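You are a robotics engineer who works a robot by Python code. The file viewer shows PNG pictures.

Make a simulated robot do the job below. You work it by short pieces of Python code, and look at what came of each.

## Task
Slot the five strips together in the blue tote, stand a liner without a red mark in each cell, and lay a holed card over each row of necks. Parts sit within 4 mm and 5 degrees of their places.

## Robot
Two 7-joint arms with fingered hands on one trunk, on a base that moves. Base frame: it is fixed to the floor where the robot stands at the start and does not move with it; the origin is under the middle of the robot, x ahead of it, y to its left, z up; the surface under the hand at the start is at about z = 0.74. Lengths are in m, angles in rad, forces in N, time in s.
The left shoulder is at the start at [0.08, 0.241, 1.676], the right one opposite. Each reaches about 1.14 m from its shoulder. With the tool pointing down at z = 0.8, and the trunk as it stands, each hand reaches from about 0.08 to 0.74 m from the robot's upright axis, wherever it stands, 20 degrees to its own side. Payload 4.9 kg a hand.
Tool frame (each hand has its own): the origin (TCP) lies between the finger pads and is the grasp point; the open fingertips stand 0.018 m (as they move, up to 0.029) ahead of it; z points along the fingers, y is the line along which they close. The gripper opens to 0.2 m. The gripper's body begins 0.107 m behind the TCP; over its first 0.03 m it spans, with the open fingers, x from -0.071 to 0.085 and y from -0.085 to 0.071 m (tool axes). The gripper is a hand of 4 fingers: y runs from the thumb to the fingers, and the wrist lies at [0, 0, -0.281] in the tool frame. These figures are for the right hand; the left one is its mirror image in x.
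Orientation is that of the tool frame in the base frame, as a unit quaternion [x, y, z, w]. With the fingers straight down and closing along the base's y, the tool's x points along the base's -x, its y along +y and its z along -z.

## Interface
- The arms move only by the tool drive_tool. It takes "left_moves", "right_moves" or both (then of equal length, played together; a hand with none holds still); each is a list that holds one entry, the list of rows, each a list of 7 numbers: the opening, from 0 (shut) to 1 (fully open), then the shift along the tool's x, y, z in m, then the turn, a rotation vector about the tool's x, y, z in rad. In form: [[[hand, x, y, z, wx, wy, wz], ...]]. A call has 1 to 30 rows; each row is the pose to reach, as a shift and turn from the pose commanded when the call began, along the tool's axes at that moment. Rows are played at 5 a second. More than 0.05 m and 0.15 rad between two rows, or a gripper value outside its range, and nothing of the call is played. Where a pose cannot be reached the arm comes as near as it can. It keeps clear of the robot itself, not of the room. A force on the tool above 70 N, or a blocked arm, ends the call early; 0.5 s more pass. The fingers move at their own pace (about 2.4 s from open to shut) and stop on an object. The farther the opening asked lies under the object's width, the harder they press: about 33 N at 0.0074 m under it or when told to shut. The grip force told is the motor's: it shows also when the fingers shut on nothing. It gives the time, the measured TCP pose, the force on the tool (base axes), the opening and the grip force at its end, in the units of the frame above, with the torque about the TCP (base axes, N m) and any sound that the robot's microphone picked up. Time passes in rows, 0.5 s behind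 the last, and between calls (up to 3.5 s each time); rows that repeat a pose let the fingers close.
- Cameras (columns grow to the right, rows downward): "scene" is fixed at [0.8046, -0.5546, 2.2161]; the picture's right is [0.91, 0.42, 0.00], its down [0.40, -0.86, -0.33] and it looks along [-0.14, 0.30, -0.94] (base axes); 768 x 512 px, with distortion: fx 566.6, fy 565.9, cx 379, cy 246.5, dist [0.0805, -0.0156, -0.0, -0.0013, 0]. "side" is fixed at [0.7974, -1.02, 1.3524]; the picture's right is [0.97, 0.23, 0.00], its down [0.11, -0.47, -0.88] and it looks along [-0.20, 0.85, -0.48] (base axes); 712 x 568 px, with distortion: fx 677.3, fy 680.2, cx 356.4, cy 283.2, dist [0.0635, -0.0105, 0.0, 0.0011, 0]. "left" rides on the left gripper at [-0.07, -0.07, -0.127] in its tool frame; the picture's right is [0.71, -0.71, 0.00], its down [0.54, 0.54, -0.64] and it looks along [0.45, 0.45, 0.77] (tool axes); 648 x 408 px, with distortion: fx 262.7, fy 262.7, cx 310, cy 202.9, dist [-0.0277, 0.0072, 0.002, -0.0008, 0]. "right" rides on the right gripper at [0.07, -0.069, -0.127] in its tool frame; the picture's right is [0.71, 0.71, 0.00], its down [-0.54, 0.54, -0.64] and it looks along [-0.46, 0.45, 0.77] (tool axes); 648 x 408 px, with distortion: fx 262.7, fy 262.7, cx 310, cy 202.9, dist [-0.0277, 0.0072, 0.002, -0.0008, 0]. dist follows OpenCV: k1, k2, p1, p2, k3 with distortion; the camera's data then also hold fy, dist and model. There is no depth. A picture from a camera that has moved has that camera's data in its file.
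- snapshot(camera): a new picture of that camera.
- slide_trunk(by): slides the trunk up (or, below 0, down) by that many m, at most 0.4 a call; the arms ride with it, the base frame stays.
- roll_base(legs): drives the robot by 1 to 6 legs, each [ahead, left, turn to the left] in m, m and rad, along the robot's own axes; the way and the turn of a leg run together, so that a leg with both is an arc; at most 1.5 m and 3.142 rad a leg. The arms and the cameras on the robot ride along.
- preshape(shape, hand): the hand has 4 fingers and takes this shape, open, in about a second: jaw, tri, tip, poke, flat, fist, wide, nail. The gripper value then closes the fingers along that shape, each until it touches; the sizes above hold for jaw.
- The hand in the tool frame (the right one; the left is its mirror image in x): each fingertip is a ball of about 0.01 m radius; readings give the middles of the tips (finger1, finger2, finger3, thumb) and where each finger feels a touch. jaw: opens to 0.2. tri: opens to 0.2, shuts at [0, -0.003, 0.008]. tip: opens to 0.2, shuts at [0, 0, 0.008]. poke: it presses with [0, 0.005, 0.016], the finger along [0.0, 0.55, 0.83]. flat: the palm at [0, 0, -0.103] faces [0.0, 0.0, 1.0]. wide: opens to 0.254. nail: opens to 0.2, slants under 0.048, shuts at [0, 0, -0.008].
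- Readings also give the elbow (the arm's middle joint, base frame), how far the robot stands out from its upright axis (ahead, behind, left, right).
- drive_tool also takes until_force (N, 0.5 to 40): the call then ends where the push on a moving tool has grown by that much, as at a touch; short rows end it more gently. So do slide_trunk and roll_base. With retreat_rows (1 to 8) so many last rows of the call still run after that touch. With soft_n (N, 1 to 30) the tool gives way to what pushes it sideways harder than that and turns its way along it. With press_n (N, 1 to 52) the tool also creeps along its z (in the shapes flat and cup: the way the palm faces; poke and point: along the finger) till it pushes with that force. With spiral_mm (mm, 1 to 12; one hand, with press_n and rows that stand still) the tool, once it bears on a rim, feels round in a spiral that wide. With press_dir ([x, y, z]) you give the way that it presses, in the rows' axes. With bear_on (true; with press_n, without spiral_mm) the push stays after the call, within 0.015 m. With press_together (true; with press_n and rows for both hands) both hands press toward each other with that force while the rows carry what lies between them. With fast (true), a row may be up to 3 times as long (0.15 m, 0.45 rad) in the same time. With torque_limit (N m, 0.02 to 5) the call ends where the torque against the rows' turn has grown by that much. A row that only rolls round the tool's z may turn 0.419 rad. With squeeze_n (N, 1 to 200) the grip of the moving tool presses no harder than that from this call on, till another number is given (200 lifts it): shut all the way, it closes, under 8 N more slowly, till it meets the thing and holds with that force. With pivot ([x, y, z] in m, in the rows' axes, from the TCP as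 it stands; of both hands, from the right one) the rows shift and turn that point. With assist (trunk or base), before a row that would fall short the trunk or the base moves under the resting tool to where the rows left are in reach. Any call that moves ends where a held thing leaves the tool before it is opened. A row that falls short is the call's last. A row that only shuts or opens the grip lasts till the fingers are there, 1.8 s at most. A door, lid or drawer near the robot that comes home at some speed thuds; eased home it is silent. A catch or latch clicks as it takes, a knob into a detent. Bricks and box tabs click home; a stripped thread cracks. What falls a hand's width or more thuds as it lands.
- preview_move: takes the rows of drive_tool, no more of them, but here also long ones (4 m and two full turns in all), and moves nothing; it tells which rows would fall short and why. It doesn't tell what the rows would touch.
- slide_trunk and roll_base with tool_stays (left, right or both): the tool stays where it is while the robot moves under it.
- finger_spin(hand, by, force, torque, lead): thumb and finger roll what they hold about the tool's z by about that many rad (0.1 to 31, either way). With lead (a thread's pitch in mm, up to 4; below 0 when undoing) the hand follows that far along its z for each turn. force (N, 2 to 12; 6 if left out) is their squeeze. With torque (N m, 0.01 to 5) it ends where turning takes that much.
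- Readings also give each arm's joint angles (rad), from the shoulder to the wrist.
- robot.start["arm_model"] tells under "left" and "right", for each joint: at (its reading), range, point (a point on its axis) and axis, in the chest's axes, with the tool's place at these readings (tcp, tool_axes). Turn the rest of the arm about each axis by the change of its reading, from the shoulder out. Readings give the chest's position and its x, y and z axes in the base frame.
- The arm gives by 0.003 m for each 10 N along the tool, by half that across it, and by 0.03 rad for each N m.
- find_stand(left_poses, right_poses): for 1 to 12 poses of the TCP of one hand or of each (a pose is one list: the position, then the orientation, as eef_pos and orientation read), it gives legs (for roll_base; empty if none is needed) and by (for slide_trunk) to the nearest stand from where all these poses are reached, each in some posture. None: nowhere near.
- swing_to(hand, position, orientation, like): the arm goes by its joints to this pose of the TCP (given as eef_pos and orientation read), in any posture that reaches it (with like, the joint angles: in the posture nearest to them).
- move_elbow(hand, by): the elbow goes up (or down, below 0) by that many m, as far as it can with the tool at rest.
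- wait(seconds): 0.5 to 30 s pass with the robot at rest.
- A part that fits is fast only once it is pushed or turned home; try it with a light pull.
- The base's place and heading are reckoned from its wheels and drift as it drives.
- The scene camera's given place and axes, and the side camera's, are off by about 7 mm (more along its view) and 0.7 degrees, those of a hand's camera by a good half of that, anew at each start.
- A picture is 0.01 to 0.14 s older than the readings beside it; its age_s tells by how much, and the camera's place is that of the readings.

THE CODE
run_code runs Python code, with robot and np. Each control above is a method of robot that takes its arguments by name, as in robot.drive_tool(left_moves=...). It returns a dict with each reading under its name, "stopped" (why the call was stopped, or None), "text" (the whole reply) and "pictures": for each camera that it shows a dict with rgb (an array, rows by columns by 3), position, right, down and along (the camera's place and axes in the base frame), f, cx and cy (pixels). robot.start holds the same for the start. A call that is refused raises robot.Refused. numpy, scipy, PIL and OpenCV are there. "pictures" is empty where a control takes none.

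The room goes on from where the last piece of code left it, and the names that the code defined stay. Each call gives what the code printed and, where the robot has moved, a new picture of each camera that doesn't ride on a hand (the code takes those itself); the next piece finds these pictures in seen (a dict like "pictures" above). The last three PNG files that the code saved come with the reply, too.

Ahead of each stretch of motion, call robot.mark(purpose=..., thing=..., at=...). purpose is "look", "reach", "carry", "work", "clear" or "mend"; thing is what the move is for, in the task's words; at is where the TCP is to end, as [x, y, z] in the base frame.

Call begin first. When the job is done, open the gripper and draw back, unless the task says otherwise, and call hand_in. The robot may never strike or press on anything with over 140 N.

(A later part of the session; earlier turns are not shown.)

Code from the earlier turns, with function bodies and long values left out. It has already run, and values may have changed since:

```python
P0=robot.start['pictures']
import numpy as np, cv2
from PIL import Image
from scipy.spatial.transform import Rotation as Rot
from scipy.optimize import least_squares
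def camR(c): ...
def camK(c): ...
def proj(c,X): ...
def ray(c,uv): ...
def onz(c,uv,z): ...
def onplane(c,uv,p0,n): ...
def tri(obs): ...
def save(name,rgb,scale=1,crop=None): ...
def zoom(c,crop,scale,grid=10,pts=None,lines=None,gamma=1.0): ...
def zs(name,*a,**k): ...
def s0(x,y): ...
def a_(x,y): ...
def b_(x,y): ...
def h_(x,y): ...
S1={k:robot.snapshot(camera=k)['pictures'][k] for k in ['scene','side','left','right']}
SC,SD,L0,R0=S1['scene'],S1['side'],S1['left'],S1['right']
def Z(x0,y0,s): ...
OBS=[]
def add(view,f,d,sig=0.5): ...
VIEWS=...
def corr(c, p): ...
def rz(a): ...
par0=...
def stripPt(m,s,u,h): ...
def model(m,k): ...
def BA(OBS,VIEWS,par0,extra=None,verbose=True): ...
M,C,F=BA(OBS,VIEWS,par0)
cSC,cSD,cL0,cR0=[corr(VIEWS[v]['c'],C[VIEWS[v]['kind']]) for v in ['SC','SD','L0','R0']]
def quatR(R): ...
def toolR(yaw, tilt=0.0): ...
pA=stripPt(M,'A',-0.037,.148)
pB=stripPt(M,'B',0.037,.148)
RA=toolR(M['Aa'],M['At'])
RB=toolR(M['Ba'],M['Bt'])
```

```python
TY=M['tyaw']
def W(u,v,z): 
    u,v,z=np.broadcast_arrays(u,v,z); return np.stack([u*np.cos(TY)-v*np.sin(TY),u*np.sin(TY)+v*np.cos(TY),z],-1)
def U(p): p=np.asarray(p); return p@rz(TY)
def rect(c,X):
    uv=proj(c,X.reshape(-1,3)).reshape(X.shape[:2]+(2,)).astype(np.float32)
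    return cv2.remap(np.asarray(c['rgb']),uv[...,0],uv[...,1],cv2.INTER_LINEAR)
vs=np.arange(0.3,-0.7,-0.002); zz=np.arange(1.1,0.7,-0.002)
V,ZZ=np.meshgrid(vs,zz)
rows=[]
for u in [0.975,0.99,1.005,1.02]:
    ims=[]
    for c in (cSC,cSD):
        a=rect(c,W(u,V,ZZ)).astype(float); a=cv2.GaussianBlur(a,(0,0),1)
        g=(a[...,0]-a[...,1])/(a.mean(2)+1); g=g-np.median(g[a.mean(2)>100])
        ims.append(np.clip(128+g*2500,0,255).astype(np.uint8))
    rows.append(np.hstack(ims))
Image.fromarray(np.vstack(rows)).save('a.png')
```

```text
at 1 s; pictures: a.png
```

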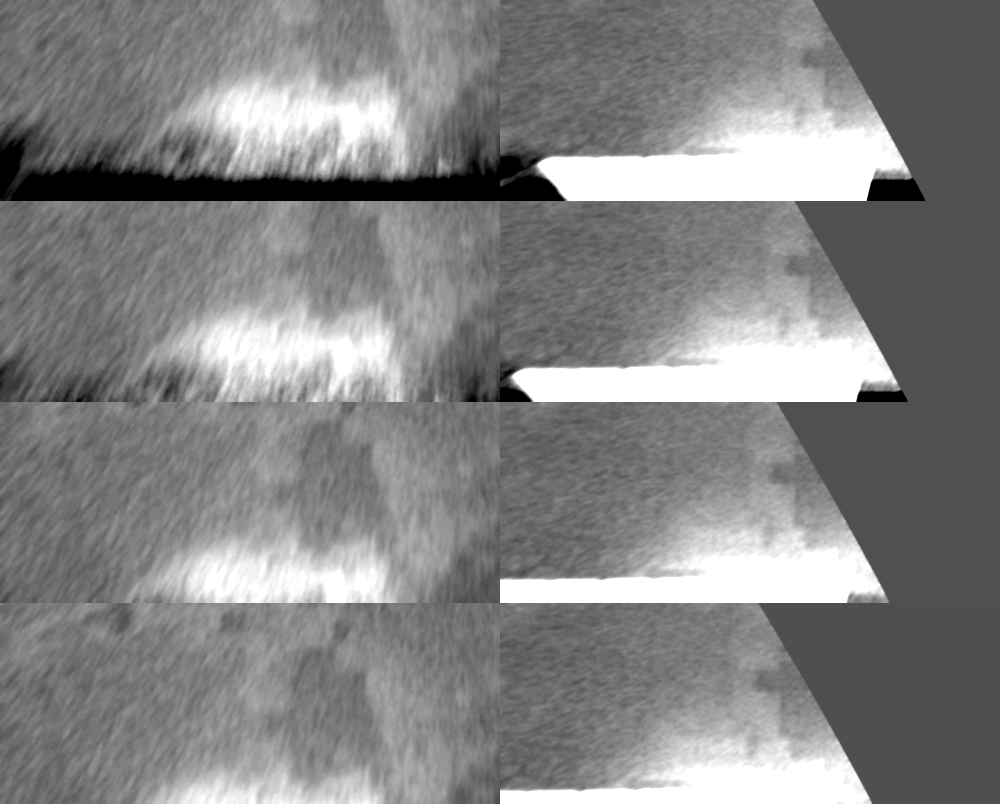

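```python
AM=robot.start['arm_model']
def fk(h,q,chest):
    a=AM[h]; R=np.eye(3); t=np.zeros(3); pts=[]
    for i in range(7):
        p=np.array(a['point'][i]); ax=np.array(a['axis'][i]); ax/=np.linalg.norm(ax)
        pts.append(R@p+t+chest)
        Ri=Rot.from_rotvec(ax*(q[i]-a['at'][i])).as_matrix()
        t=R@(p-Ri@p)+t; R=R@Ri
    return R@np.array(a['tcp'])+t+chest, R@np.array(a['tool_axes']).T, pts
def ik(h,p,R,chest,q0=None):
    a=AM[h]; q0=np.array(a['at'] if q0 is None else q0); lo,hi=np.array(a['range']).T
    def f(q):
        P,Rq,_=fk(h,q,chest); return np.r_[(P-p)*100,Rot.from_matrix(Rq@R.T).as_rotvec()*30,(q-q0)*.02]
    r=least_squares(f,np.clip(q0,lo+.051,hi-.051),bounds=(lo+.05,hi-.05))
    return r.x,np.linalg.norm(r.fun[:3])/100,np.linalg.norm(r.fun[3:6])/30
CAMAZ={'right':-np.pi/4,'left':-3*np.pi/4}   # camera direction in the tool's xy
def handR(h,az,tilt=0.,roll=0.):
    # az: world azimuth from tool axis to hand camera; tilt>0: wrist leans away from the camera side; roll: about the camera direction
    c=np.array([np.cos(az),np.sin(az),0]); z=np.array([0,0,-1.]); s=np.cross(z,c)
    B=np.c_[c,s,z]@Rot.from_rotvec([0,tilt,0]).as_matrix()@Rot.from_rotvec([roll,0,0]).as_matrix()
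    return B@rz(-CAMAZ[h])
print(handR('right',np.radians(225)),handR('left',np.radians(-45)),handR('right',np.pi,0.17)[:,2])
pA=stripPt(M,'A',0,.154); pB=stripPt(M,'B',0,.154)
tc=np.array([M['tx'],M['ty'],0])
def T(u,v,z): return tc+rz(TY)@np.array([u,v,z])
for dx,dy,hh in [(.16,-.1,-.2),(.18,-.1,-.15)]:
    ch=np.array([.005+dx,dy,1.6756+hh]); print(dx,dy,hh)
    for h,p,R in [('right',pA,handR('right',M['Aa']+np.pi,.07)),('left',pB,handR('left',M['Ba']+np.pi,M['Bt']))]:
        q,e1,e2=ik(h,p,R,ch); print(h,q,round(e1,4),round(e2,4),fk(h,q,ch)[2][3])
    for hh in (0,.08):
      ch=np.array([.005+dx,dy,1.6756+hh]); print(' trunk',hh)
      for h,p,R in [('right',T(-.037,0,1.085),handR('right',TY+np.pi)),('left',T(.037,0,1.085),handR('left',TY+np.pi)),('left',T(0,.074,1.085),handR('left',TY+np.pi*1.5)),('left',T(0,-.074,1.085),handR('left',TY+np.pi*1.5)),
                  ('right',T(-.074,.111,1.13),handR('right',TY+np.pi)),('right',T(-.074,-.111,1.13),handR('right',TY+np.pi)),('right',model(M,'n41')-[0,0,.01],handR('right',TY+np.pi)),('left',np.array([M['c0x'],M['c0y'],.77]),handR('left',TY+np.pi))]:
        q,e1,e2=ik(h,p,R,ch); print('  ',h,q,round(e1,4),round(e2,4),fk(h,q,ch)[2][3])
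```

```text
[[-1.  0.  0.]
 [ 0.  1.  0.]
 [ 0.  0. -1.]] [[-1. -0.  0.]
 [-0.  1.  0.]
 [ 0.  0. -1.]] [-0.1692  0.     -0.9856]
0.16 -0.1 -0.2
right [-0.193   0.7392  0.0556  0.9276 -0.0492 -1.7377 -0.9755] 0.0 0.0 [ 0.5669 -0.2779  1.1746]
left [ 0.0048  0.5255 -0.4597  1.3423  0.1205 -1.6827 -0.1169] 0.0 0.0 [0.4975 0.1253 1.1083]
 trunk 0
   right [ 0.4266 -0.367  -0.7203  2.2474 -0.2563 -1.9571 -0.8391] 0.0 0.0 [ 0.1327 -0.2603  1.2472]
   left [ 0.4359  0.2657 -1.3417  1.9065  0.2813 -1.9571  0.4354] 0.0 0.0 [0.3729 0.1592 1.2471]
   left [ 0.7151 -0.3241 -1.1746  2.1013 -0.3226 -1.9571  1.3166] 0.0 0.0 [0.1702 0.0301 1.2466]
   left [-0.2023  0.2337 -0.7764  1.7916  0.178  -1.9571  2.033 ] 0.0 0.0 [0.3649 0.0873 1.248 ]
   right [ 0.6122 -0.5667 -1.094   2.2947 -0.5383 -1.9571 -0.8118] 0.0 0.0 [ 0.0787 -0.1806  1.288 ]
   right [ 1.0527 -0.5942 -0.826   2.4229 -0.4603 -1.9571 -1.5047] 0.0 0.0 [ 0.1549 -0.127   1.2895]
   right [ 0.1583  0.3788  0.0708  1.1155 -0.0258 -1.4967 -1.2231] 0.0 0.0 [ 0.4418 -0.3745  1.2766]
   left [-1.5034 -0.7801  0.2977  1.6684  0.2637 -0.9297  0.5582] 0.0 0.0 [0.2337 0.4291 1.3296]
 trunk 0.08
   right [ 0.2849 -0.3748 -0.5683  2.0836 -0.2001 -1.7625 -0.7878] 0.0 0.0 [ 0.1214 -0.2813  1.3268]
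   left [-0.518   0.0454 -0.2129  1.7557  0.011  -1.8031  0.1632] 0.0 0.0 [0.2896 0.1047 1.311 ]
   left [-0.5673 -0.1367 -0.1062  1.9456 -0.0139 -1.8129  1.67  ] 0.0 0.0 [0.2219 0.1494 1.307 ]
   left [-0.6482  0.1437 -0.2466  1.641   0.0373 -1.7832  1.9009] 0.0 0.0 [0.3178 0.0716 1.3192]
   right [ 0.3097 -0.4368 -0.8572  2.1482 -0.3354 -1.8389 -0.5939] 0.0 0.0 [ 0.0938 -0.2596  1.339 ]
   right [ 0.3665 -0.4317 -0.3487  2.2657 -0.1485 -1.8573 -1.0904] 0.0 0.0 [ 0.1044 -0.2719  1.3333]
   right [ 0.1627  0.4539  0.0818  0.7968 -0.0372 -1.2529 -1.2255] 0.0 0.0 [ 0.4706 -0.3806  1.3732]
   left [-1.5578 -0.6507  0.3087  1.3732  0.2726 -0.7664  0.5402] 0.0 0.0 [0.2505 0.3821 1.3757]
0.18 -0.1 -0.15
right [-0.1935  0.6796  0.0458  0.9128 -0.0396 -1.6637 -0.9656] 0.0 0.0 [ 0.5686 -0.281   1.2053]
left [-0.0176  0.4564 -0.428   1.3179  0.0789 -1.6011 -0.1273] 0.0 0.0 [0.4916 0.1212 1.1417]
 trunk 0
   right [ 0.2704 -0.3828 -0.6088  2.2808 -0.2302 -1.9552 -0.7845] 0.0 0.0 [ 0.1368 -0.2805  1.2482]
   left [ 0.5304  0.2761 -1.4785  1.9441  0.2993 -1.9571  0.4894] 0.0 0.0 [0.3904 0.1703 1.2469]
   left [ 0.5844 -0.3344 -1.0769  2.135  -0.317  -1.9571  1.3472] 0.0 0.0 [0.1744 0.0412 1.2467]
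   left [-0.0518  0.2432 -0.985   1.8266  0.2204 -1.9571  2.1074] 0.0 0.0 [0.3891 0.1011 1.2477]
   right [ 0.5162 -0.5722 -1.0435  2.3215 -0.5269 -1.9571 -0.7666] 0.0 0.0 [ 0.0832 -0.1975  1.2883]
   right [ 0.9447 -0.6035 -0.7374  2.4589 -0.4244 -1.9571 -1.4708] 0.0 0.0 [ 0.1495 -0.1379  1.2901]
   right [ 0.1686  0.3262  0.0609  1.1928 -0.019  -1.5217 -1.2263] 0.0 0.0 [ 0.4405 -0.3726  1.2664]
   left [-1.5248 -0.7989  0.2519  1.6819  0.231  -0.9139  0.6342] 0.0 0.0 [0.2577 0.4351 1.3347]
 trunk 0.08
   right [ 0.3105 -0.4358 -0.5755  2.1147 -0.2334 -1.7405 -0.8193] 0.0 0.0 [ 0.1182 -0.27    1.3356]
   left [-0.5633  0.0119 -0.1903  1.7928  0.0035 -1.8076  0.1844] 0.0 0.0 [0.2959 0.1111 1.3092]
   left [-0.5874 -0.1714 -0.1147  1.9778 -0.0191 -1.8106  1.6967] 0.0 0.0 [0.2288 0.1582 1.3079]
   left [-0.6619  0.115  -0.2587  1.6761  0.0317 -1.7901  1.9265] 0.0 0.0 [0.3265 0.078  1.3163]
   right [ 0.321  -0.5089 -0.8529  2.1731 -0.3844 -1.806  -0.6297] 0.0 0.0 [ 0.0866 -0.2487  1.3518]
   right [ 0.3833 -0.4879 -0.3462  2.298  -0.1645 -1.8348 -1.1186] 0.0 0.0 [ 0.1038 -0.2609  1.3424]
   right [ 0.1679  0.388   0.0747  0.9007 -0.0289 -1.2911 -1.2299] 0.0 0.0 [ 0.465  -0.3772  1.3585]
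   left [-1.5748 -0.6674  0.2596  1.3876  0.2387 -0.7528  0.6231] 0.0 0.0 [0.2726 0.3878 1.3794]
at 1 s; pictures: none, as the robot has not moved
```

```python
from scipy.spatial.transform import Slerp
ST=dict(robot.start); LOG=[]
def upd(r):
    global ST
    if 'left_eef_pos' in r: ST=r; LOG.append({k:v for k,v in r.items() if k!='pictures'})
    return r
def pose(h): return np.array(ST[h+'_eef_pos']),Rot.from_quat(ST[h+'_orientation']).as_matrix()
def show(hs=('left','right')):
    if isinstance(hs,str): hs=[hs]
    print('t',ST['time'],'stopped:',ST['stopped'],'| base',ST['robot x, y, heading'],'chest',ST['chest position'])
    for h in hs:
        p,R=pose(h)
        print(' ',h,'pos',p,'uvz',U(p),'zax',R[:,2],'F',ST[h+'_ft_force'],ST.get(h+'_mean force',''),'M',ST[h+'_moment'],'w',ST[h+'_width'],'gf',ST[h+'_grip_force'],'q',ST[h+'_joint angles'])
    for k in ST:
        if any(s in k for s in ('touch','sound','short','heard','note','feel')): print('  ',k,ST[k])
OPEN={'left':1.0,'right':1.0}
def plan(h,wps,step=.04,rstep=.12,n=None,blend=.03,ease=True,start=None):
    # wps: list of (pos,R or None,opening or None); returns list of (pos,R,open)
    p0,R0=start if start else pose(h); Ps=[p0]; Rs=[R0]; Os=[OPEN[h]]
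    for w in wps:
        Ps.append(np.asarray(w[0],float)); Rs.append(Rs[-1] if len(w)<2 or w[1] is None else w[1]); Os.append(Os[-1] if len(w)<3 or w[2] is None else w[2])
    Ps=np.array(Ps); RR=Rot.from_matrix(np.array(Rs))
    d=np.maximum(np.linalg.norm(np.diff(Ps,axis=0),axis=1)/step,(RR[1:]*RR[:-1].inv()).magnitude()/rstep)+1e-6
    s=np.r_[0,np.cumsum(d)]; sl=Slerp(s,RR); L=s[-1]
    def prof(N):
        v=np.ones(N)
        if ease and N>=5: v[0]=.45; v[1]=.85; v[-1]=.35; v[-2]=.75
        elif ease and N>=3: v[0]=.7; v[-1]=.55
        return np.cumsum(v)/v.sum()*L
    N=n or 1
    if not n:
        while np.max(np.diff(np.r_[0,prof(N)]))>1.0001: N+=1
    out=[]; b=blend/step
    for t in prof(N):
        t=min(t,L); w=min(b,t,L-t); ts=np.linspace(t-w,t+w,21)
        P=np.array([np.interp(ts,s,Ps[:,i]).mean() for i in range(3)])
        out.append((P,sl(t).as_matrix(),float(np.interp(t,s,Os))))
    return out
def rows_of(h,pl):
    p0,R0=pose(h)
    return [[float(np.clip(o,0,1))]+[float(x) for x in R0.T@(P-p0)]+[float(x) for x in Rot.from_matrix(R0.T@R).as_rotvec()] for P,R,o in pl]
def drive(left=None,right=None,preview=False,**kw):
    a={}
    if left: a['left_moves']=[rows_of('left',left)]
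    if right: a['right_moves']=[rows_of('right',right)]
    if preview: return robot.preview_move(**a)['text']
    r=upd(robot.drive_tool(**a,**kw))
    if left: OPEN['left']=left[-1][2]
    if right: OPEN['right']=right[-1][2]
    return r
def snap(k): return robot.snapshot(camera=k)['pictures'][k]
robot.mark(purpose='reach',thing='the two long strips',at=[0.955,-0.222,0.89])
r=upd(robot.roll_base(legs=[[0.18,-0.10,0.0]]))
print(r['text'])
```

```text
time: 3.4
left_eef_pos: [0.6802, -0.0902, 1.0603]
left_orientation: [-0.001, 1.0, 0.001, -0.001]
left_ft_force: [-0.3, 0.4, 0.2]
left_moment: [0.0, -0.01, -0.01]
left_width: 0.1999
left_grip_force: 0.0
left_shape: jaw
left_fingertips: [[-0.1098, 0.0001, 0.0085], [0.0008, 0.1098, 0.0082], [0.1106, -0.0004, 0.0081], [0.0003, -0.1103, 0.0083]]
left_joint angles: [-0.457, 0.077, -0.061, 1.866, 0.003, -1.943, 2.091]
left_elbow: [0.324, 0.1054, 1.2303]
right_eef_pos: [0.7539, -0.5223, 1.0899]
right_orientation: [-0.002, 1.0, 0.001, -0.002]
right_ft_force: [0.5, -0.3, 0.2]
right_moment: [0.03, 0.0, 0.01]
right_width: 0.1999
right_grip_force: 0.0
right_shape: jaw
right_fingertips: [[0.1089, -0.0004, 0.0089], [0.0001, 0.109, 0.0083], [-0.1094, 0.0004, 0.0087], [0.0, -0.1096, 0.0082]]
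right_joint angles: [0.346, 0.19, 0.021, 1.799, -0.003, -1.988, -1.937]
right_elbow: [0.3797, -0.3826, 1.2426]
trunk travel left (down, up): [-0.694, 0.146]
robot x, y, heading: [0.1827, -0.0964, 0.002]
stands out: [0.69, 0.3, 0.343, 0.548]
chest position: [0.19, -0.1001, 1.6746]
chest axes: [[1.0, 0.0033, -0.0042], [-0.0033, 1.0, 0.0017], [0.0042, -0.0017, 1.0]]
at 3 s; pictures: scene, side
```

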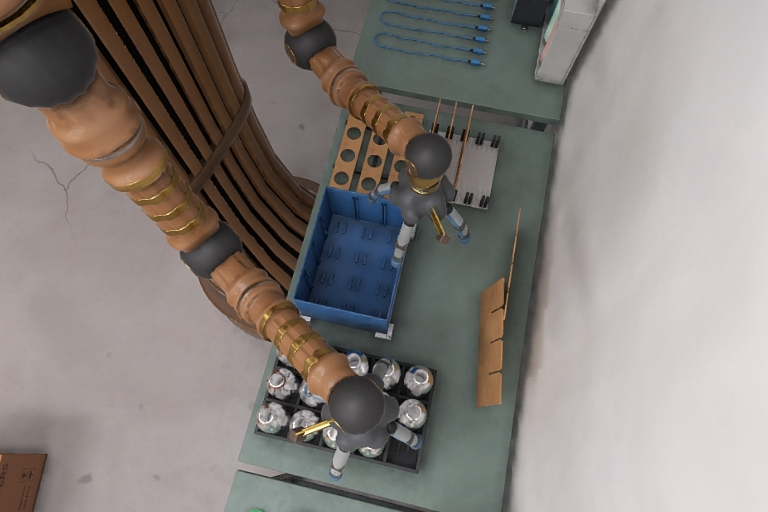

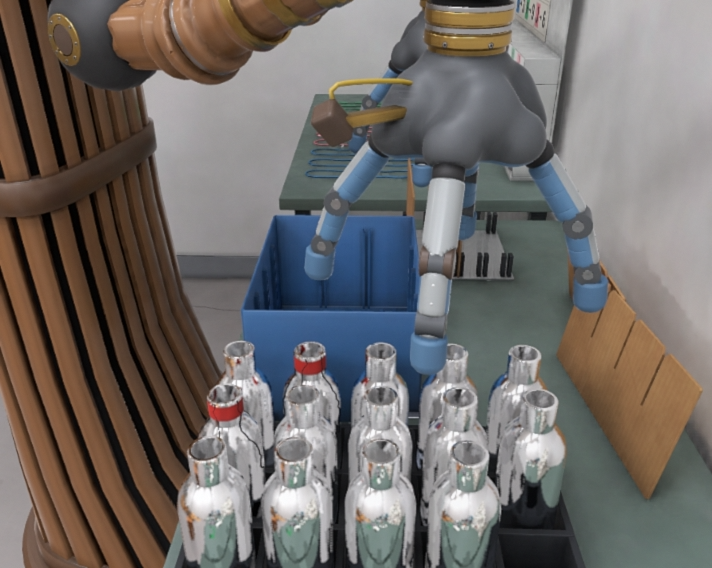

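```python
L1,R1=snap('left'),snap('right'); SC1,SD1=seen['scene'],seen['side']
def mount(h,c,st):
    p=np.array(st[h+'_eef_pos']); R=Rot.from_quat(st[h+'_orientation']).as_matrix()
    return R.T@(c['position']-p), camR(c)@R
for h,c,st in [('left',P0['left'],robot.start),('left',L1,ST),('right',P0['right'],robot.start),('right',R1,ST)]:
    a,b=mount(h,c,st); print(h,a,b.ravel())
zs('a.png',L1,(0,0,648,408),2.2,grid=20,gamma=.8)
zs('b.png',R1,(0,0,648,408),2.2,grid=20,gamma=.8)
```

```text
left [-0.07   -0.0718 -0.1253] [ 0.7088 -0.7054  0.0004  0.5418  0.5441 -0.6406  0.4516  0.4543  0.7679]
left [-0.0704 -0.0701 -0.1266] [ 0.7064 -0.7078  0.0008  0.5421  0.5403 -0.6435  0.455   0.4551  0.7654]
right [ 0.0708 -0.0691 -0.1267] [ 0.7068  0.7074  0.0017 -0.5414  0.5424 -0.6424 -0.4554  0.4531  0.7663]
right [ 0.072  -0.0711 -0.1256] [ 0.7062  0.708   0.0012 -0.5413  0.5411 -0.6437 -0.4564  0.4539  0.7653]
at 3 s; pictures: a.png, b.png
```

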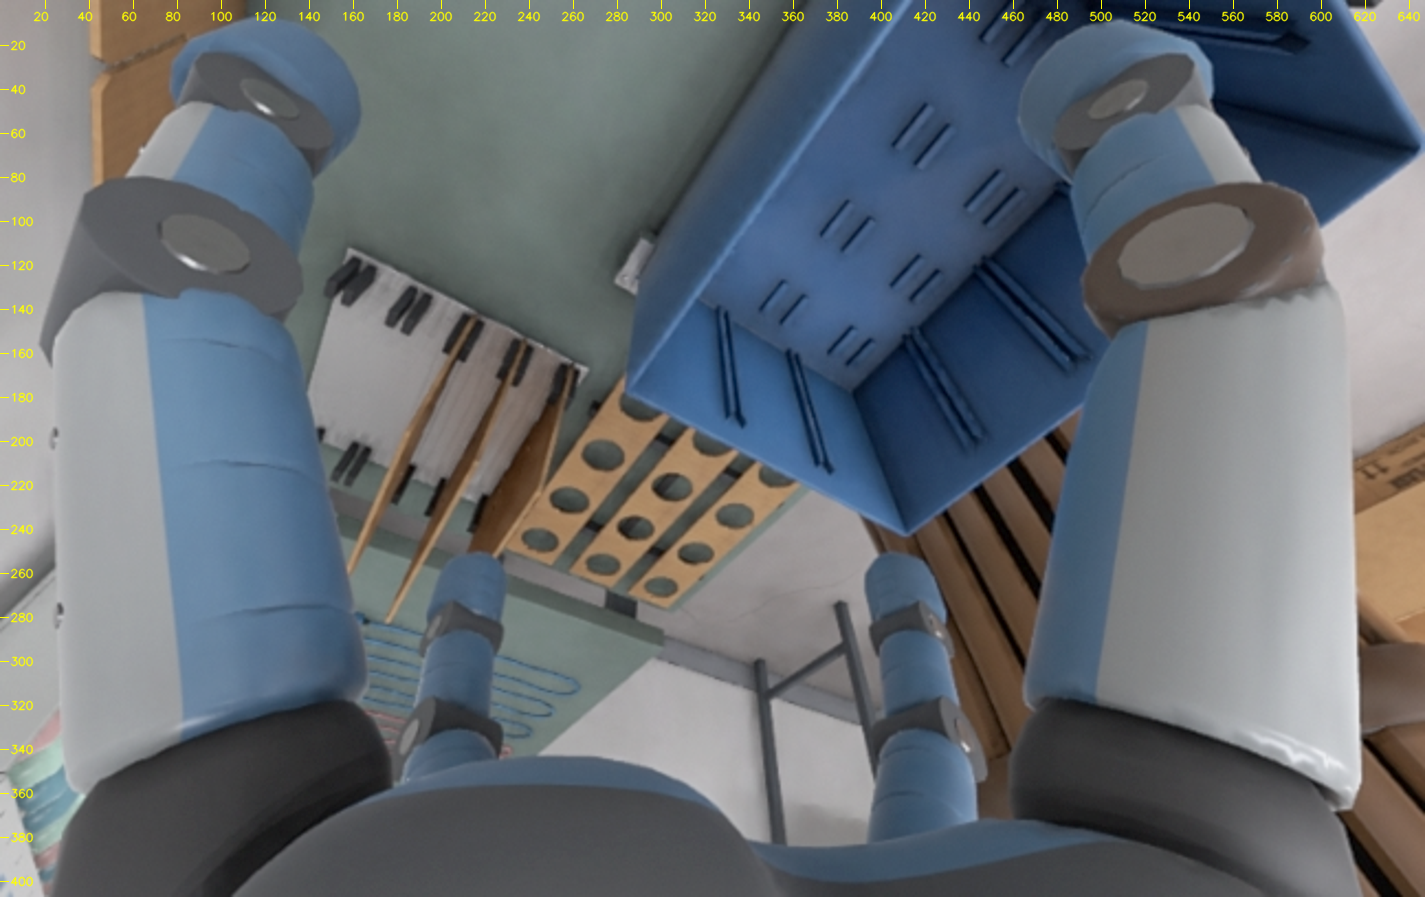

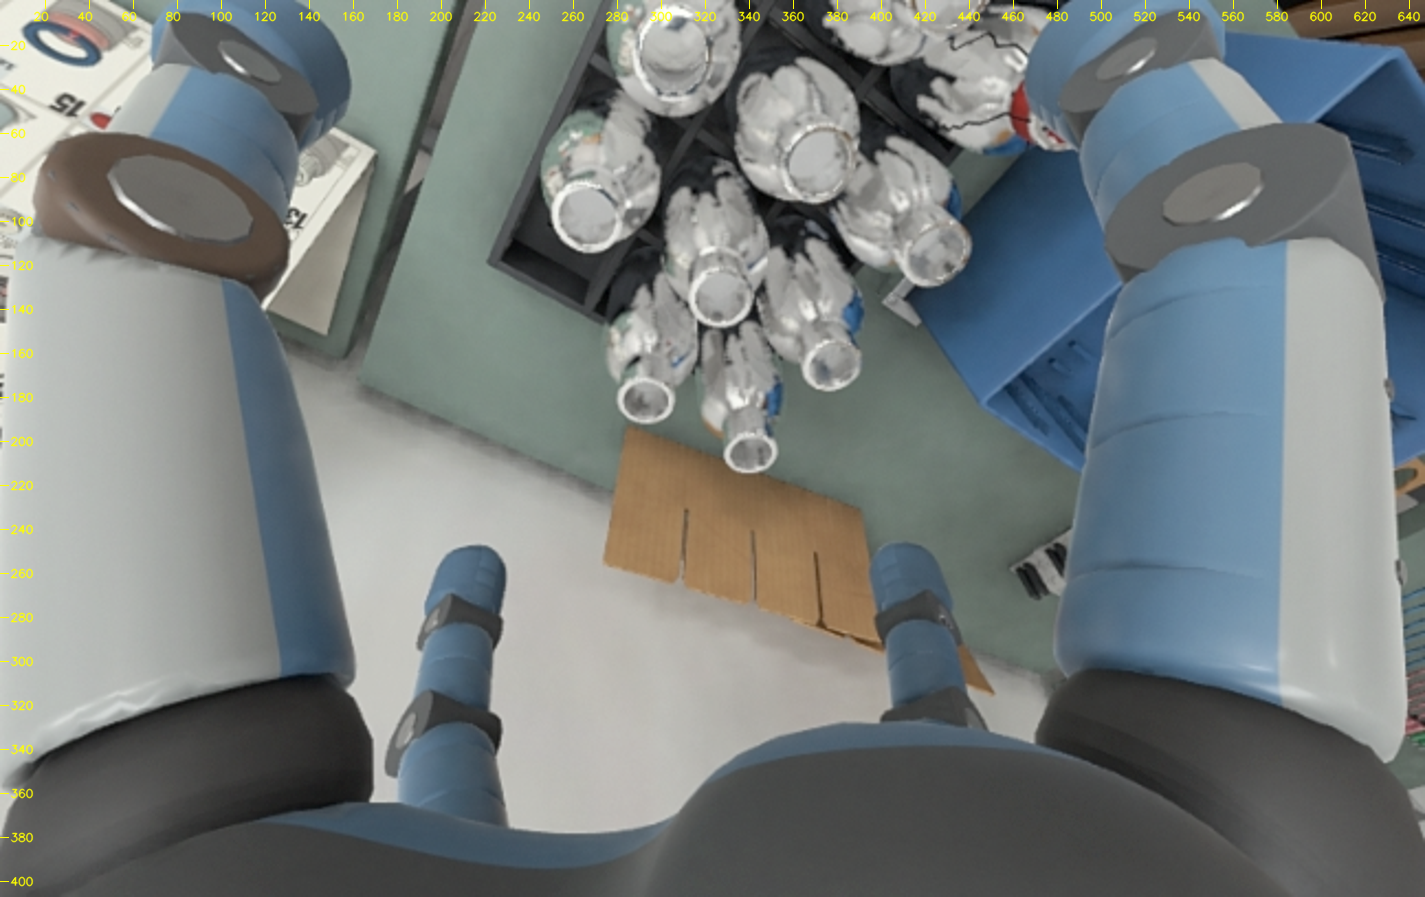

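```python
zs('a.png',L1,(275,0,515,250),5,gamma=.7)
zs('b.png',L1,(135,100,375,290),5,gamma=.8)
zs('c.png',R1,(230,0,470,320),4,gamma=1)
```

```text
at 3 s; pictures: a.png, b.png, c.png
```

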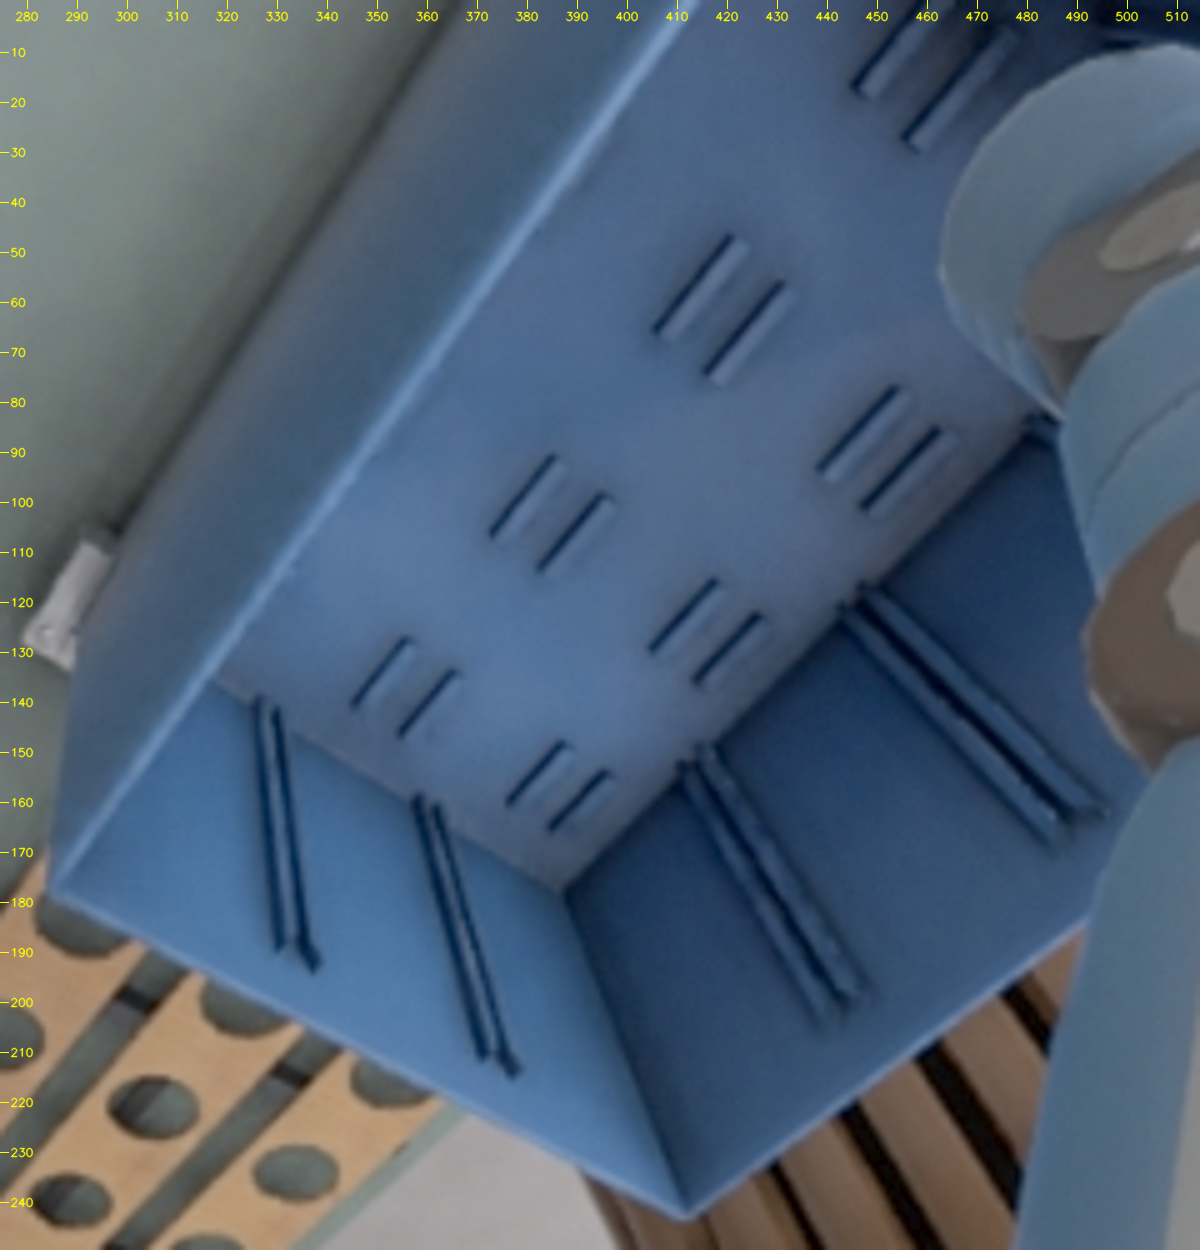

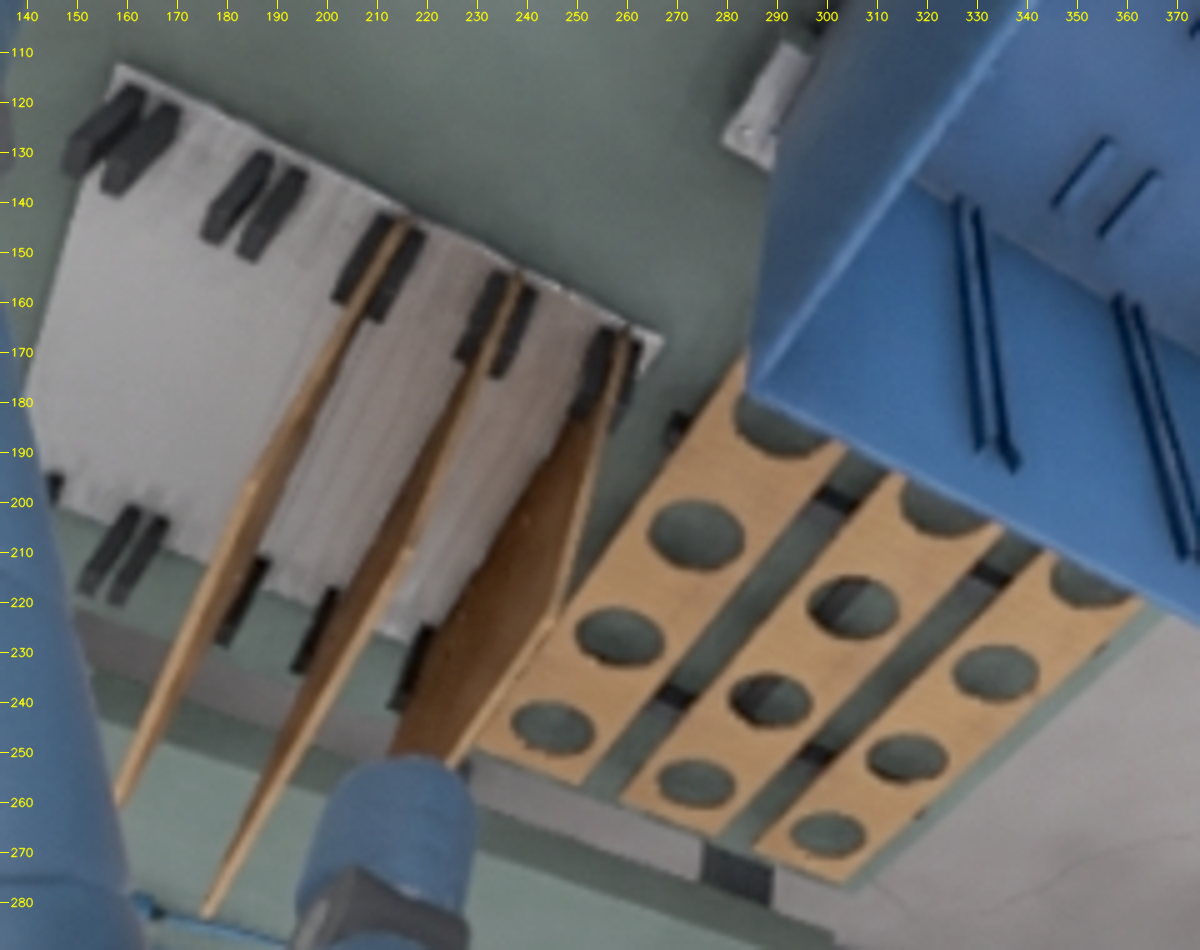

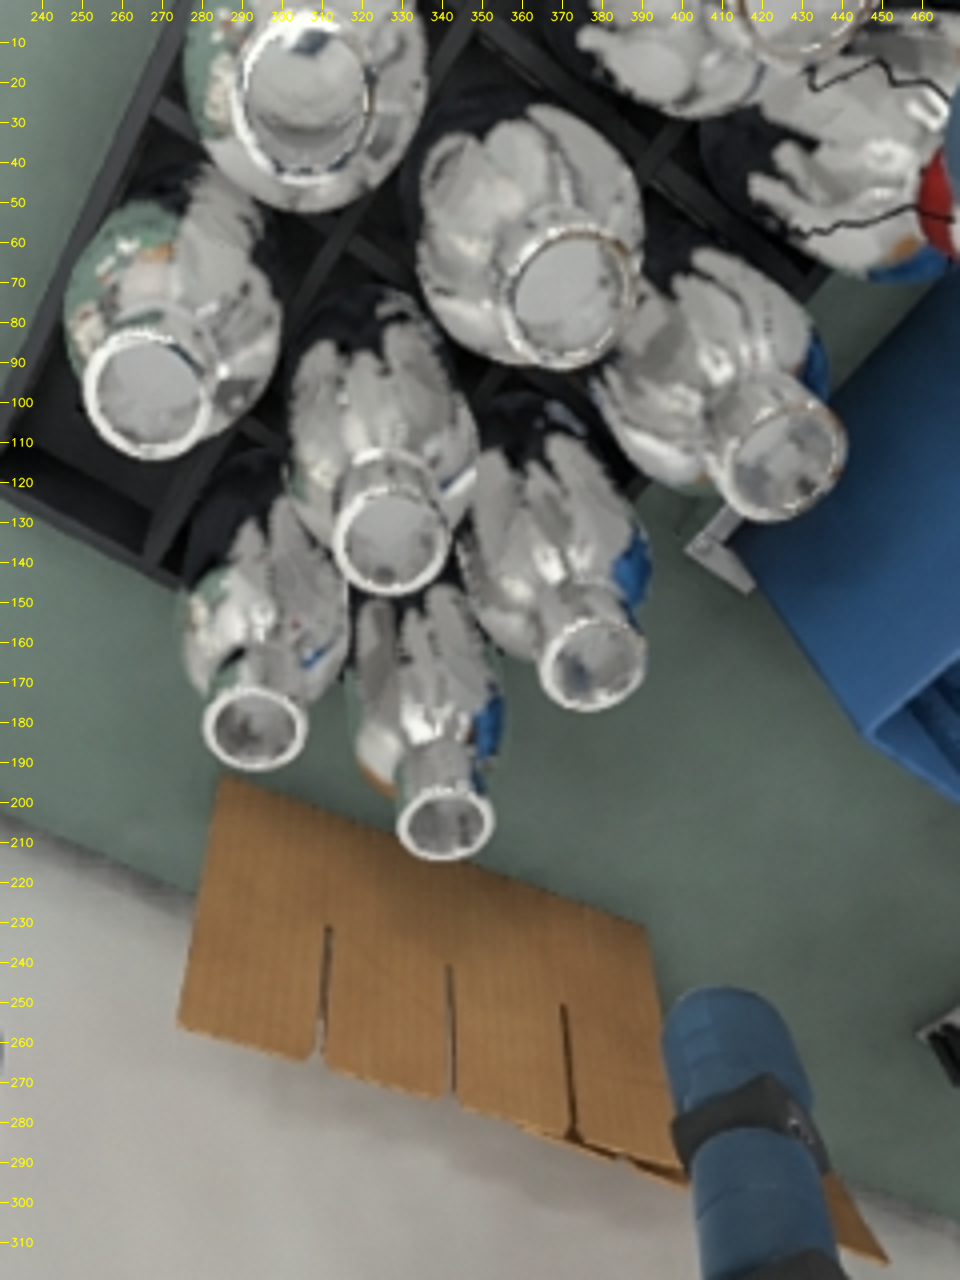

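```python
add('L1',Z(275,0,5),{'T_fr':(45,892),'T_fl':(686,1222),'F_fl':(565,890)})
add('L1',Z(0,0,2.2),{'T_nl':(1424,150)},1.0)
add('L1',Z(135,100,5),{'rack_nr':(117,64),'rack_nl':(663,339),'s2_n':(251,487),'s1_n':(409,554),'s0_n':(550,624),'s1_f':(206,917),'h21':(697,536),'h22':(620,637),'h23':(552,729),'h11':(853,608),'h12':(770,701),'h13':(696,784),'h01':(996,674),'h02':(907,759),'h03':(828,836)},.5)
add('R1',Z(230,0,4),{'n20':(306,98),'n30':(148,394),'n21':(570,296),'n31':(391,539),'n41':(255,728),'n22':(782,457),'n32':(593,663),'n42':(446,823),'A_tn':(177,1024),'A_bn':(221,773),'A_bf':(648,924),'A_s0':(329,926),'A_s1':(449,964),'A_s2':(563,1004),'B_tf':(889,1263),'T_nr':(864,734),'br_nr':(685,549)},.5)
VIEWS['L1']=dict(c=L1,kind='left'); VIEWS['R1']=dict(c=R1,kind='right')
for v in ['SC','SD','L0','R0']: VIEWS[v]['old']=True
def shiftcam(c,m):
    R=rz(m['oa']); d=dict(c); d['position']=R@np.asarray(c['position'])+[m['ox'],m['oy'],0]
    for k in('right','down','along'): d[k]=R@np.asarray(c[k])
    return d
def BA(OBS,VIEWS,par0,extra=None,verbose=True,psig=(.0004,.001)):
    names=list(par0); kinds=['scene','side','left','right']
    from collections import Counter
    cnt=Counter(o[1] for o in OBS)
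    free=[k for k in cnt if model(par0,k) is None and cnt[k]>1]
    ob=[o for o in OBS if model(par0,o[1]) is not None or o[1] in free]
    X0=[tri([(VIEWS[o[0]]['c'],o[2]) for o in ob if o[1]==k])[0] for k in free]
    hv=[v for v in VIEWS if VIEWS[v]['kind'] in('left','right')]
    n=len(names); nf=3*len(free)
    x0=np.r_[[par0[n] for n in names],np.zeros(24),np.ravel(X0),np.zeros(6*len(hv))]
    OO={v:[o for o in ob if o[0]==v] for v in VIEWS}; keys=set(o[1] for o in ob)
    def un(x):
        m=dict(zip(names,x[:n])); C={k:x[n+6*i:n+6*i+6] for i,k in enumerate(kinds)}
        F={k:x[n+24+3*i:n+27+3*i] for i,k in enumerate(free)}
        for i,v in enumerate(hv): C[v]=x[n+24+nf+6*i:n+30+nf+6*i]
        return m,C,F
    def res(x,det=False):
        m,C,F=un(x); out=[]; D=[]
        PT={k:(F[k] if k in F else model(m,k)) for k in keys}
        for v in VIEWS:
            oo=OO[v]
            if not oo: continue
            c=getcam(v,m,C)
            e=proj(c,np.array([PT[o[1]] for o in oo]))-np.array([o[2] for o in oo])
            out.append((e/np.array([o[3] for o in oo])[:,None]).ravel())
            if det: D+=[(v,o[1],ee) for o,ee in zip(oo,e)]
        for k in kinds:
            s=1 if k in('scene','side') else .55
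            out.append(C[k]/(s*np.array([.005,.005,.008,.007,.007,.007])))
        for v in hv: out.append(C[v]/np.repeat(psig,3))
        out.append([(m['twall']-.003)/.001,(m['z0']-.74)/.01,m['ox']/.005,m['oy']/.005,m['oa']/.008])
        if extra: out.append(extra(m,F,C))
        return D if det else np.concatenate(out)
    r=least_squares(res,x0,loss='soft_l1',f_scale=2,x_scale='jac',max_nfev=25)
    m,C,F=un(r.x); cov=np.linalg.pinv(r.jac.T@r.jac,rcond=1e-13); sd=np.sqrt(np.diag(cov))
    if verbose:
        print('cost',r.cost,len(r.fun))
        print(' '.join('%s=%.4f(%.1f)'%(k,m[k],sd[i]*1e3) for i,k in enumerate(names)))
        for i,k in enumerate(kinds): print(k,C[k],sd[n+6*i:n+6*i+6])
        for k in F: print(k,F[k],end='; ')
        print('\n',[(v,k,np.round(e,1).tolist()) for v,k,e in res(r.x,True) if np.linalg.norm(e)>1.2])
    return m,C,F
def getcam(v,m=None,CC=None):
    m=m or M; CC=CC or C; V=VIEWS[v]
    c=corr(V['c'],CC[V['kind']]+CC.get(v,0))
    return shiftcam(c,m) if V.get('old') else c
par=dict(M); par.update(ox=0.,oy=0.,oa=0.)
M,C,F=BA(OBS,VIEWS,par)
```

```text
cost 58.86724517008114 369
tx=0.5594(2.5) ty=-0.1787(2.6) tyaw=0.2143(3.0) tw=0.1142(0.6) tl=0.1509(0.8) tz=0.9167(3.0) twall=0.0043(0.7) fz=0.7474(4.0) kx=0.6888(2.1) ky=-0.4974(2.2) kyaw=0.2122(3.0) kpx=0.0777(0.4) kpy=0.0778(0.4) kz=0.9329(2.9) cz=0.7612(4.0) cp=0.0747(0.5) cw=0.0287(0.3) cl=0.1446(1.0) c0x=0.3763(3.7) c0y=0.1553(4.1) c0a=0.2095(4.1) c1x=0.4538(3.4) c1y=0.1723(4.1) c1a=0.2114(3.8) c2x=0.5313(3.2) c2y=0.1891(4.2) c2a=0.2118(3.6) Ax=0.9333(2.4) Ay=-0.2318(2.6) Aa=0.3370(3.8) At=0.1776(5.5) Bx=0.9436(2.8) By=-0.0309(3.3) Ba=0.2298(4.7) Bt=-0.1727(8.2) SL=0.1476(0.9) SH=0.1614(1.2) z0=0.7412(3.7) sp=0.0750(0.6) sd=0.0811(0.9) ox=0.0009(1.2) oy=0.0001(1.3) oa=-0.0014(1.4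)
scene [-0.0032  0.002  -0.005   0.0049 -0.0021 -0.0048] [0.0036 0.0035 0.0058 0.0024 0.0025 0.0028]
side [-0.0022  0.0012 -0.0012  0.0052 -0.0102 -0.001 ] [0.0027 0.0026 0.0043 0.0016 0.0025 0.0018]
left [ 0.0008 -0.0003  0.0018 -0.0015  0.0051  0.0003] [0.0023 0.0021 0.0028 0.0024 0.0027 0.0024]
right [ 0.0001  0.0026  0.0035  0.0011 -0.0015  0.0083] [0.002  0.0022 0.0025 0.0018 0.0022 0.0026]
br_nr [ 0.7196 -0.3134  0.7623]; rack_nl [0.6079 0.0961 0.7438]; rack_nr [0.8102 0.139  0.748 ]; s0_f [0.5761 0.31   0.9091]; s1_f [0.6197 0.3183 0.9093]; s2_f [0.6632 0.3282 0.9093]; s0_n [0.62   0.1039 0.9055]; s1_n [0.6651 0.1079 0.9076]; s2_n [0.7091 0.1168 0.908 ]; 
 [('SD', 'n41', [-1.2, 0.1]), ('SD', 'B_bf', [-0.2, -2.1])]
at 3 s; pictures: none, as the robot has not moved
```

```python
TY=M['tyaw']; tc=np.array([M['tx'],M['ty'],0])
s40,c40=np.sin(np.radians(40)),np.cos(np.radians(40)); q=np.sqrt(.5)
MNT={'left':(np.array([-.07,-.07,-.127]),np.array([[q,-q,0],[q*c40,q*c40,-s40],[q*s40,q*s40,c40]])),
     'right':(np.array([.07,-.07,-.127]),np.array([[q,q,0],[-q*c40,q*c40,-s40],[-q*s40,q*s40,c40]]))}
def campose(h,c):
    R=camR(c).T@MNT[h][1]; return c['position']-R@MNT[h][0],R
rawpose=lambda h:(np.array(ST[h+'_eef_pos']),Rot.from_quat(ST[h+'_orientation']).as_matrix())
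CUR={}; HC={}; PLOG=[]
def refresh(hs=('left','right')):
    for h in hs:
        HC[h]=snap(h); CUR[h]=campose(h,HC[h]); PLOG.append((h,ST['time'],CUR[h],rawpose(h)))
def pose(h): return CUR[h]
def upd(r):
    global ST
    if 'left_eef_pos' in r:
        ST=r; LOG.append({k:v for k,v in r.items() if k!='pictures'}); refresh()
    return r
def err(h,p,R):
    a,b=pose(h); c,d=rawpose(h)
    print(h,'cam-target mm',(a-p)*1e3,'mrad',Rot.from_matrix(b@R.T).as_rotvec()*1e3,'| raw-target mm',(c-p)*1e3,'mrad',Rot.from_matrix(d@R.T).as_rotvec()*1e3)
refresh()
RA=handR('right',M['Aa']+np.pi,.07); RB=handR('left',M['Ba']+np.pi,-.12)
gA=stripPt(M,'A',0,.154); gB=stripPt(M,'B',0,.154)
hiA=gA-RA[:,2]*.05+[0,0,.15]+W(-.012,0,0); hiB=gB-RB[:,2]*.05+[0,0,.15]
print(hiA,hiB,U(hiA))
pl=plan('left',[(hiB,RB,1)]); n=len(pl)
pr=plan('right',[(hiA,RA,1)],n=n)
oo=[max(.28,1-.085*(i+1)) for i in range(n)]
pl=[(a,b,o) for (a,b,_),o in zip(pl,oo)]; pr=[(a,b,o) for (a,b,_),o in zip(pr,oo)]
print(n,[round(np.linalg.norm(a[0]-b[0]),3) for a,b in zip(pl,pr)])
print(drive(pl,pr,preview=True))
```

```text
[ 0.9506 -0.2242  1.0926] [ 0.912  -0.0383  1.0925] [ 0.8811 -0.4212  1.0926]
20 [np.float64(0.434), np.float64(0.422), np.float64(0.409), np.float64(0.395), np.float64(0.382), np.float64(0.368), np.float64(0.354), np.float64(0.341), np.float64(0.327), np.float64(0.313), np.float64(0.3), np.float64(0.286), np.float64(0.273), np.float64(0.259), np.float64(0.245), np.float64(0.232), np.float64(0.218), np.float64(0.205), np.float64(0.195), np.float64(0.19)]
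every row is in reach
left fingertips at the last pose, as now bent (base frame): [[0.854, -0.13, 1.078], [1.004, -0.094, 1.097], [0.968, 0.057, 1.096], [0.818, 0.022, 1.078]]
right fingertips at the last pose, as now bent (base frame): [[0.851, -0.174, 1.093], [0.996, -0.123, 1.082], [1.047, -0.269, 1.083], [0.902, -0.321, 1.093]]
at 3 s; pictures: scene, side
```

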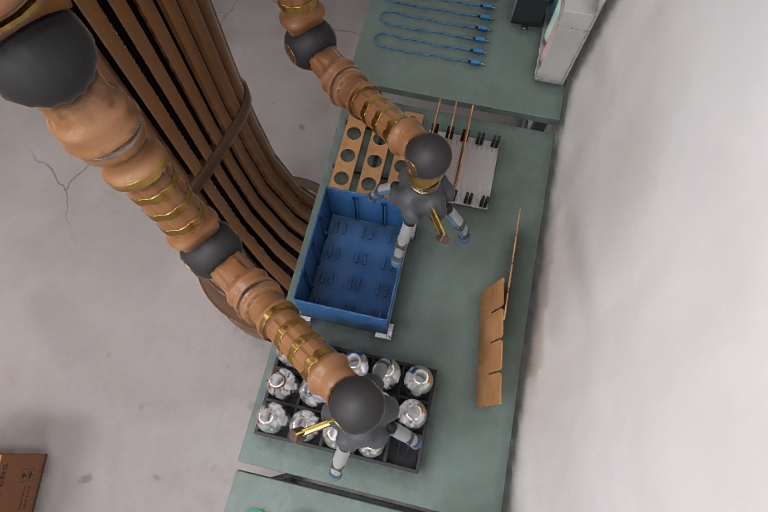

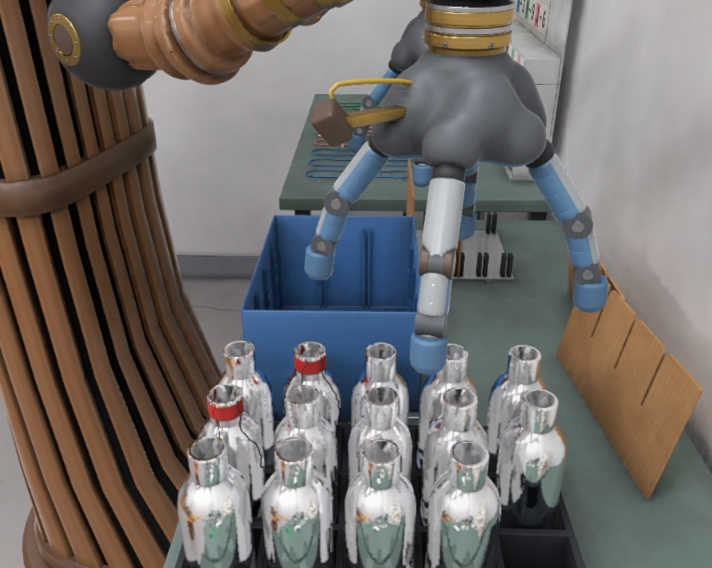

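```python
robot.mark(purpose='reach',thing='the two long strips',at=list(map(float,hiA)))
r=drive(pl,pr); show()
err('left',hiB,RB); err('right',hiA,RA)
print(ST['left_fingertips'],ST['right_fingertips'])
L2,R2=HC['left'],HC['right']
zs('a.png',L2,(0,0,648,408),2.2,grid=20,gamma=.8)
zs('b.png',R2,(0,0,648,408),2.2,grid=20,gamma=.8)
```

```text
t 8.6 stopped: None | base [0.1824, -0.0963, 0.002] chest [0.1897, -0.0966, 1.6755]
  left pos [ 0.9095 -0.0373  1.0922] uvz [ 0.8807 -0.2298  1.0922] zax [ 0.1141  0.0237 -0.9932] F [0.7, 0.5, -0.2]  M [-0.01, -0.03, -0.01] w 0.0548 gf 0.0 q [-0.113, 0.459, -0.272, 1.429, 0.054, -1.77, -0.18]
  right pos [ 0.9496 -0.2229  1.0939] uvz [ 0.8805 -0.4197  1.0939] zax [-0.0671 -0.0207 -0.9975] F [-0.2, 0.3, 0.3]  M [0.0, -0.01, -0.02] w 0.0564 gf 0.1 q [-0.138, 0.628, -0.054, 1.141, 0.023, -1.834, -0.93]
left cam-target mm [-2.5334  1.0306 -0.3375] mrad [-3.7996  2.4461  1.8631] | raw-target mm [-3.4076  2.5045  1.766 ] mrad [-2.6878  2.3526  1.5523]
right cam-target mm [-0.9289  1.3443  1.228 ] mrad [ 2.3089  1.0553 -2.3196] | raw-target mm [-1.1726  2.5191  2.8617] mrad [-0.1854  2.8383 -1.7422]
[[-0.037, 0.0001, 0.0078], [-0.0006, 0.0375, 0.0081], [0.0382, -0.0009, 0.008], [-0.0003, -0.0389, 0.0078]] [[0.0378, 0.0004, 0.008], [0.0, 0.0383, 0.0079], [-0.0381, 0.0001, 0.0086], [0.0004, -0.0372, 0.0076]]
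at 9 s; pictures: scene, side, a.png, b.png
```

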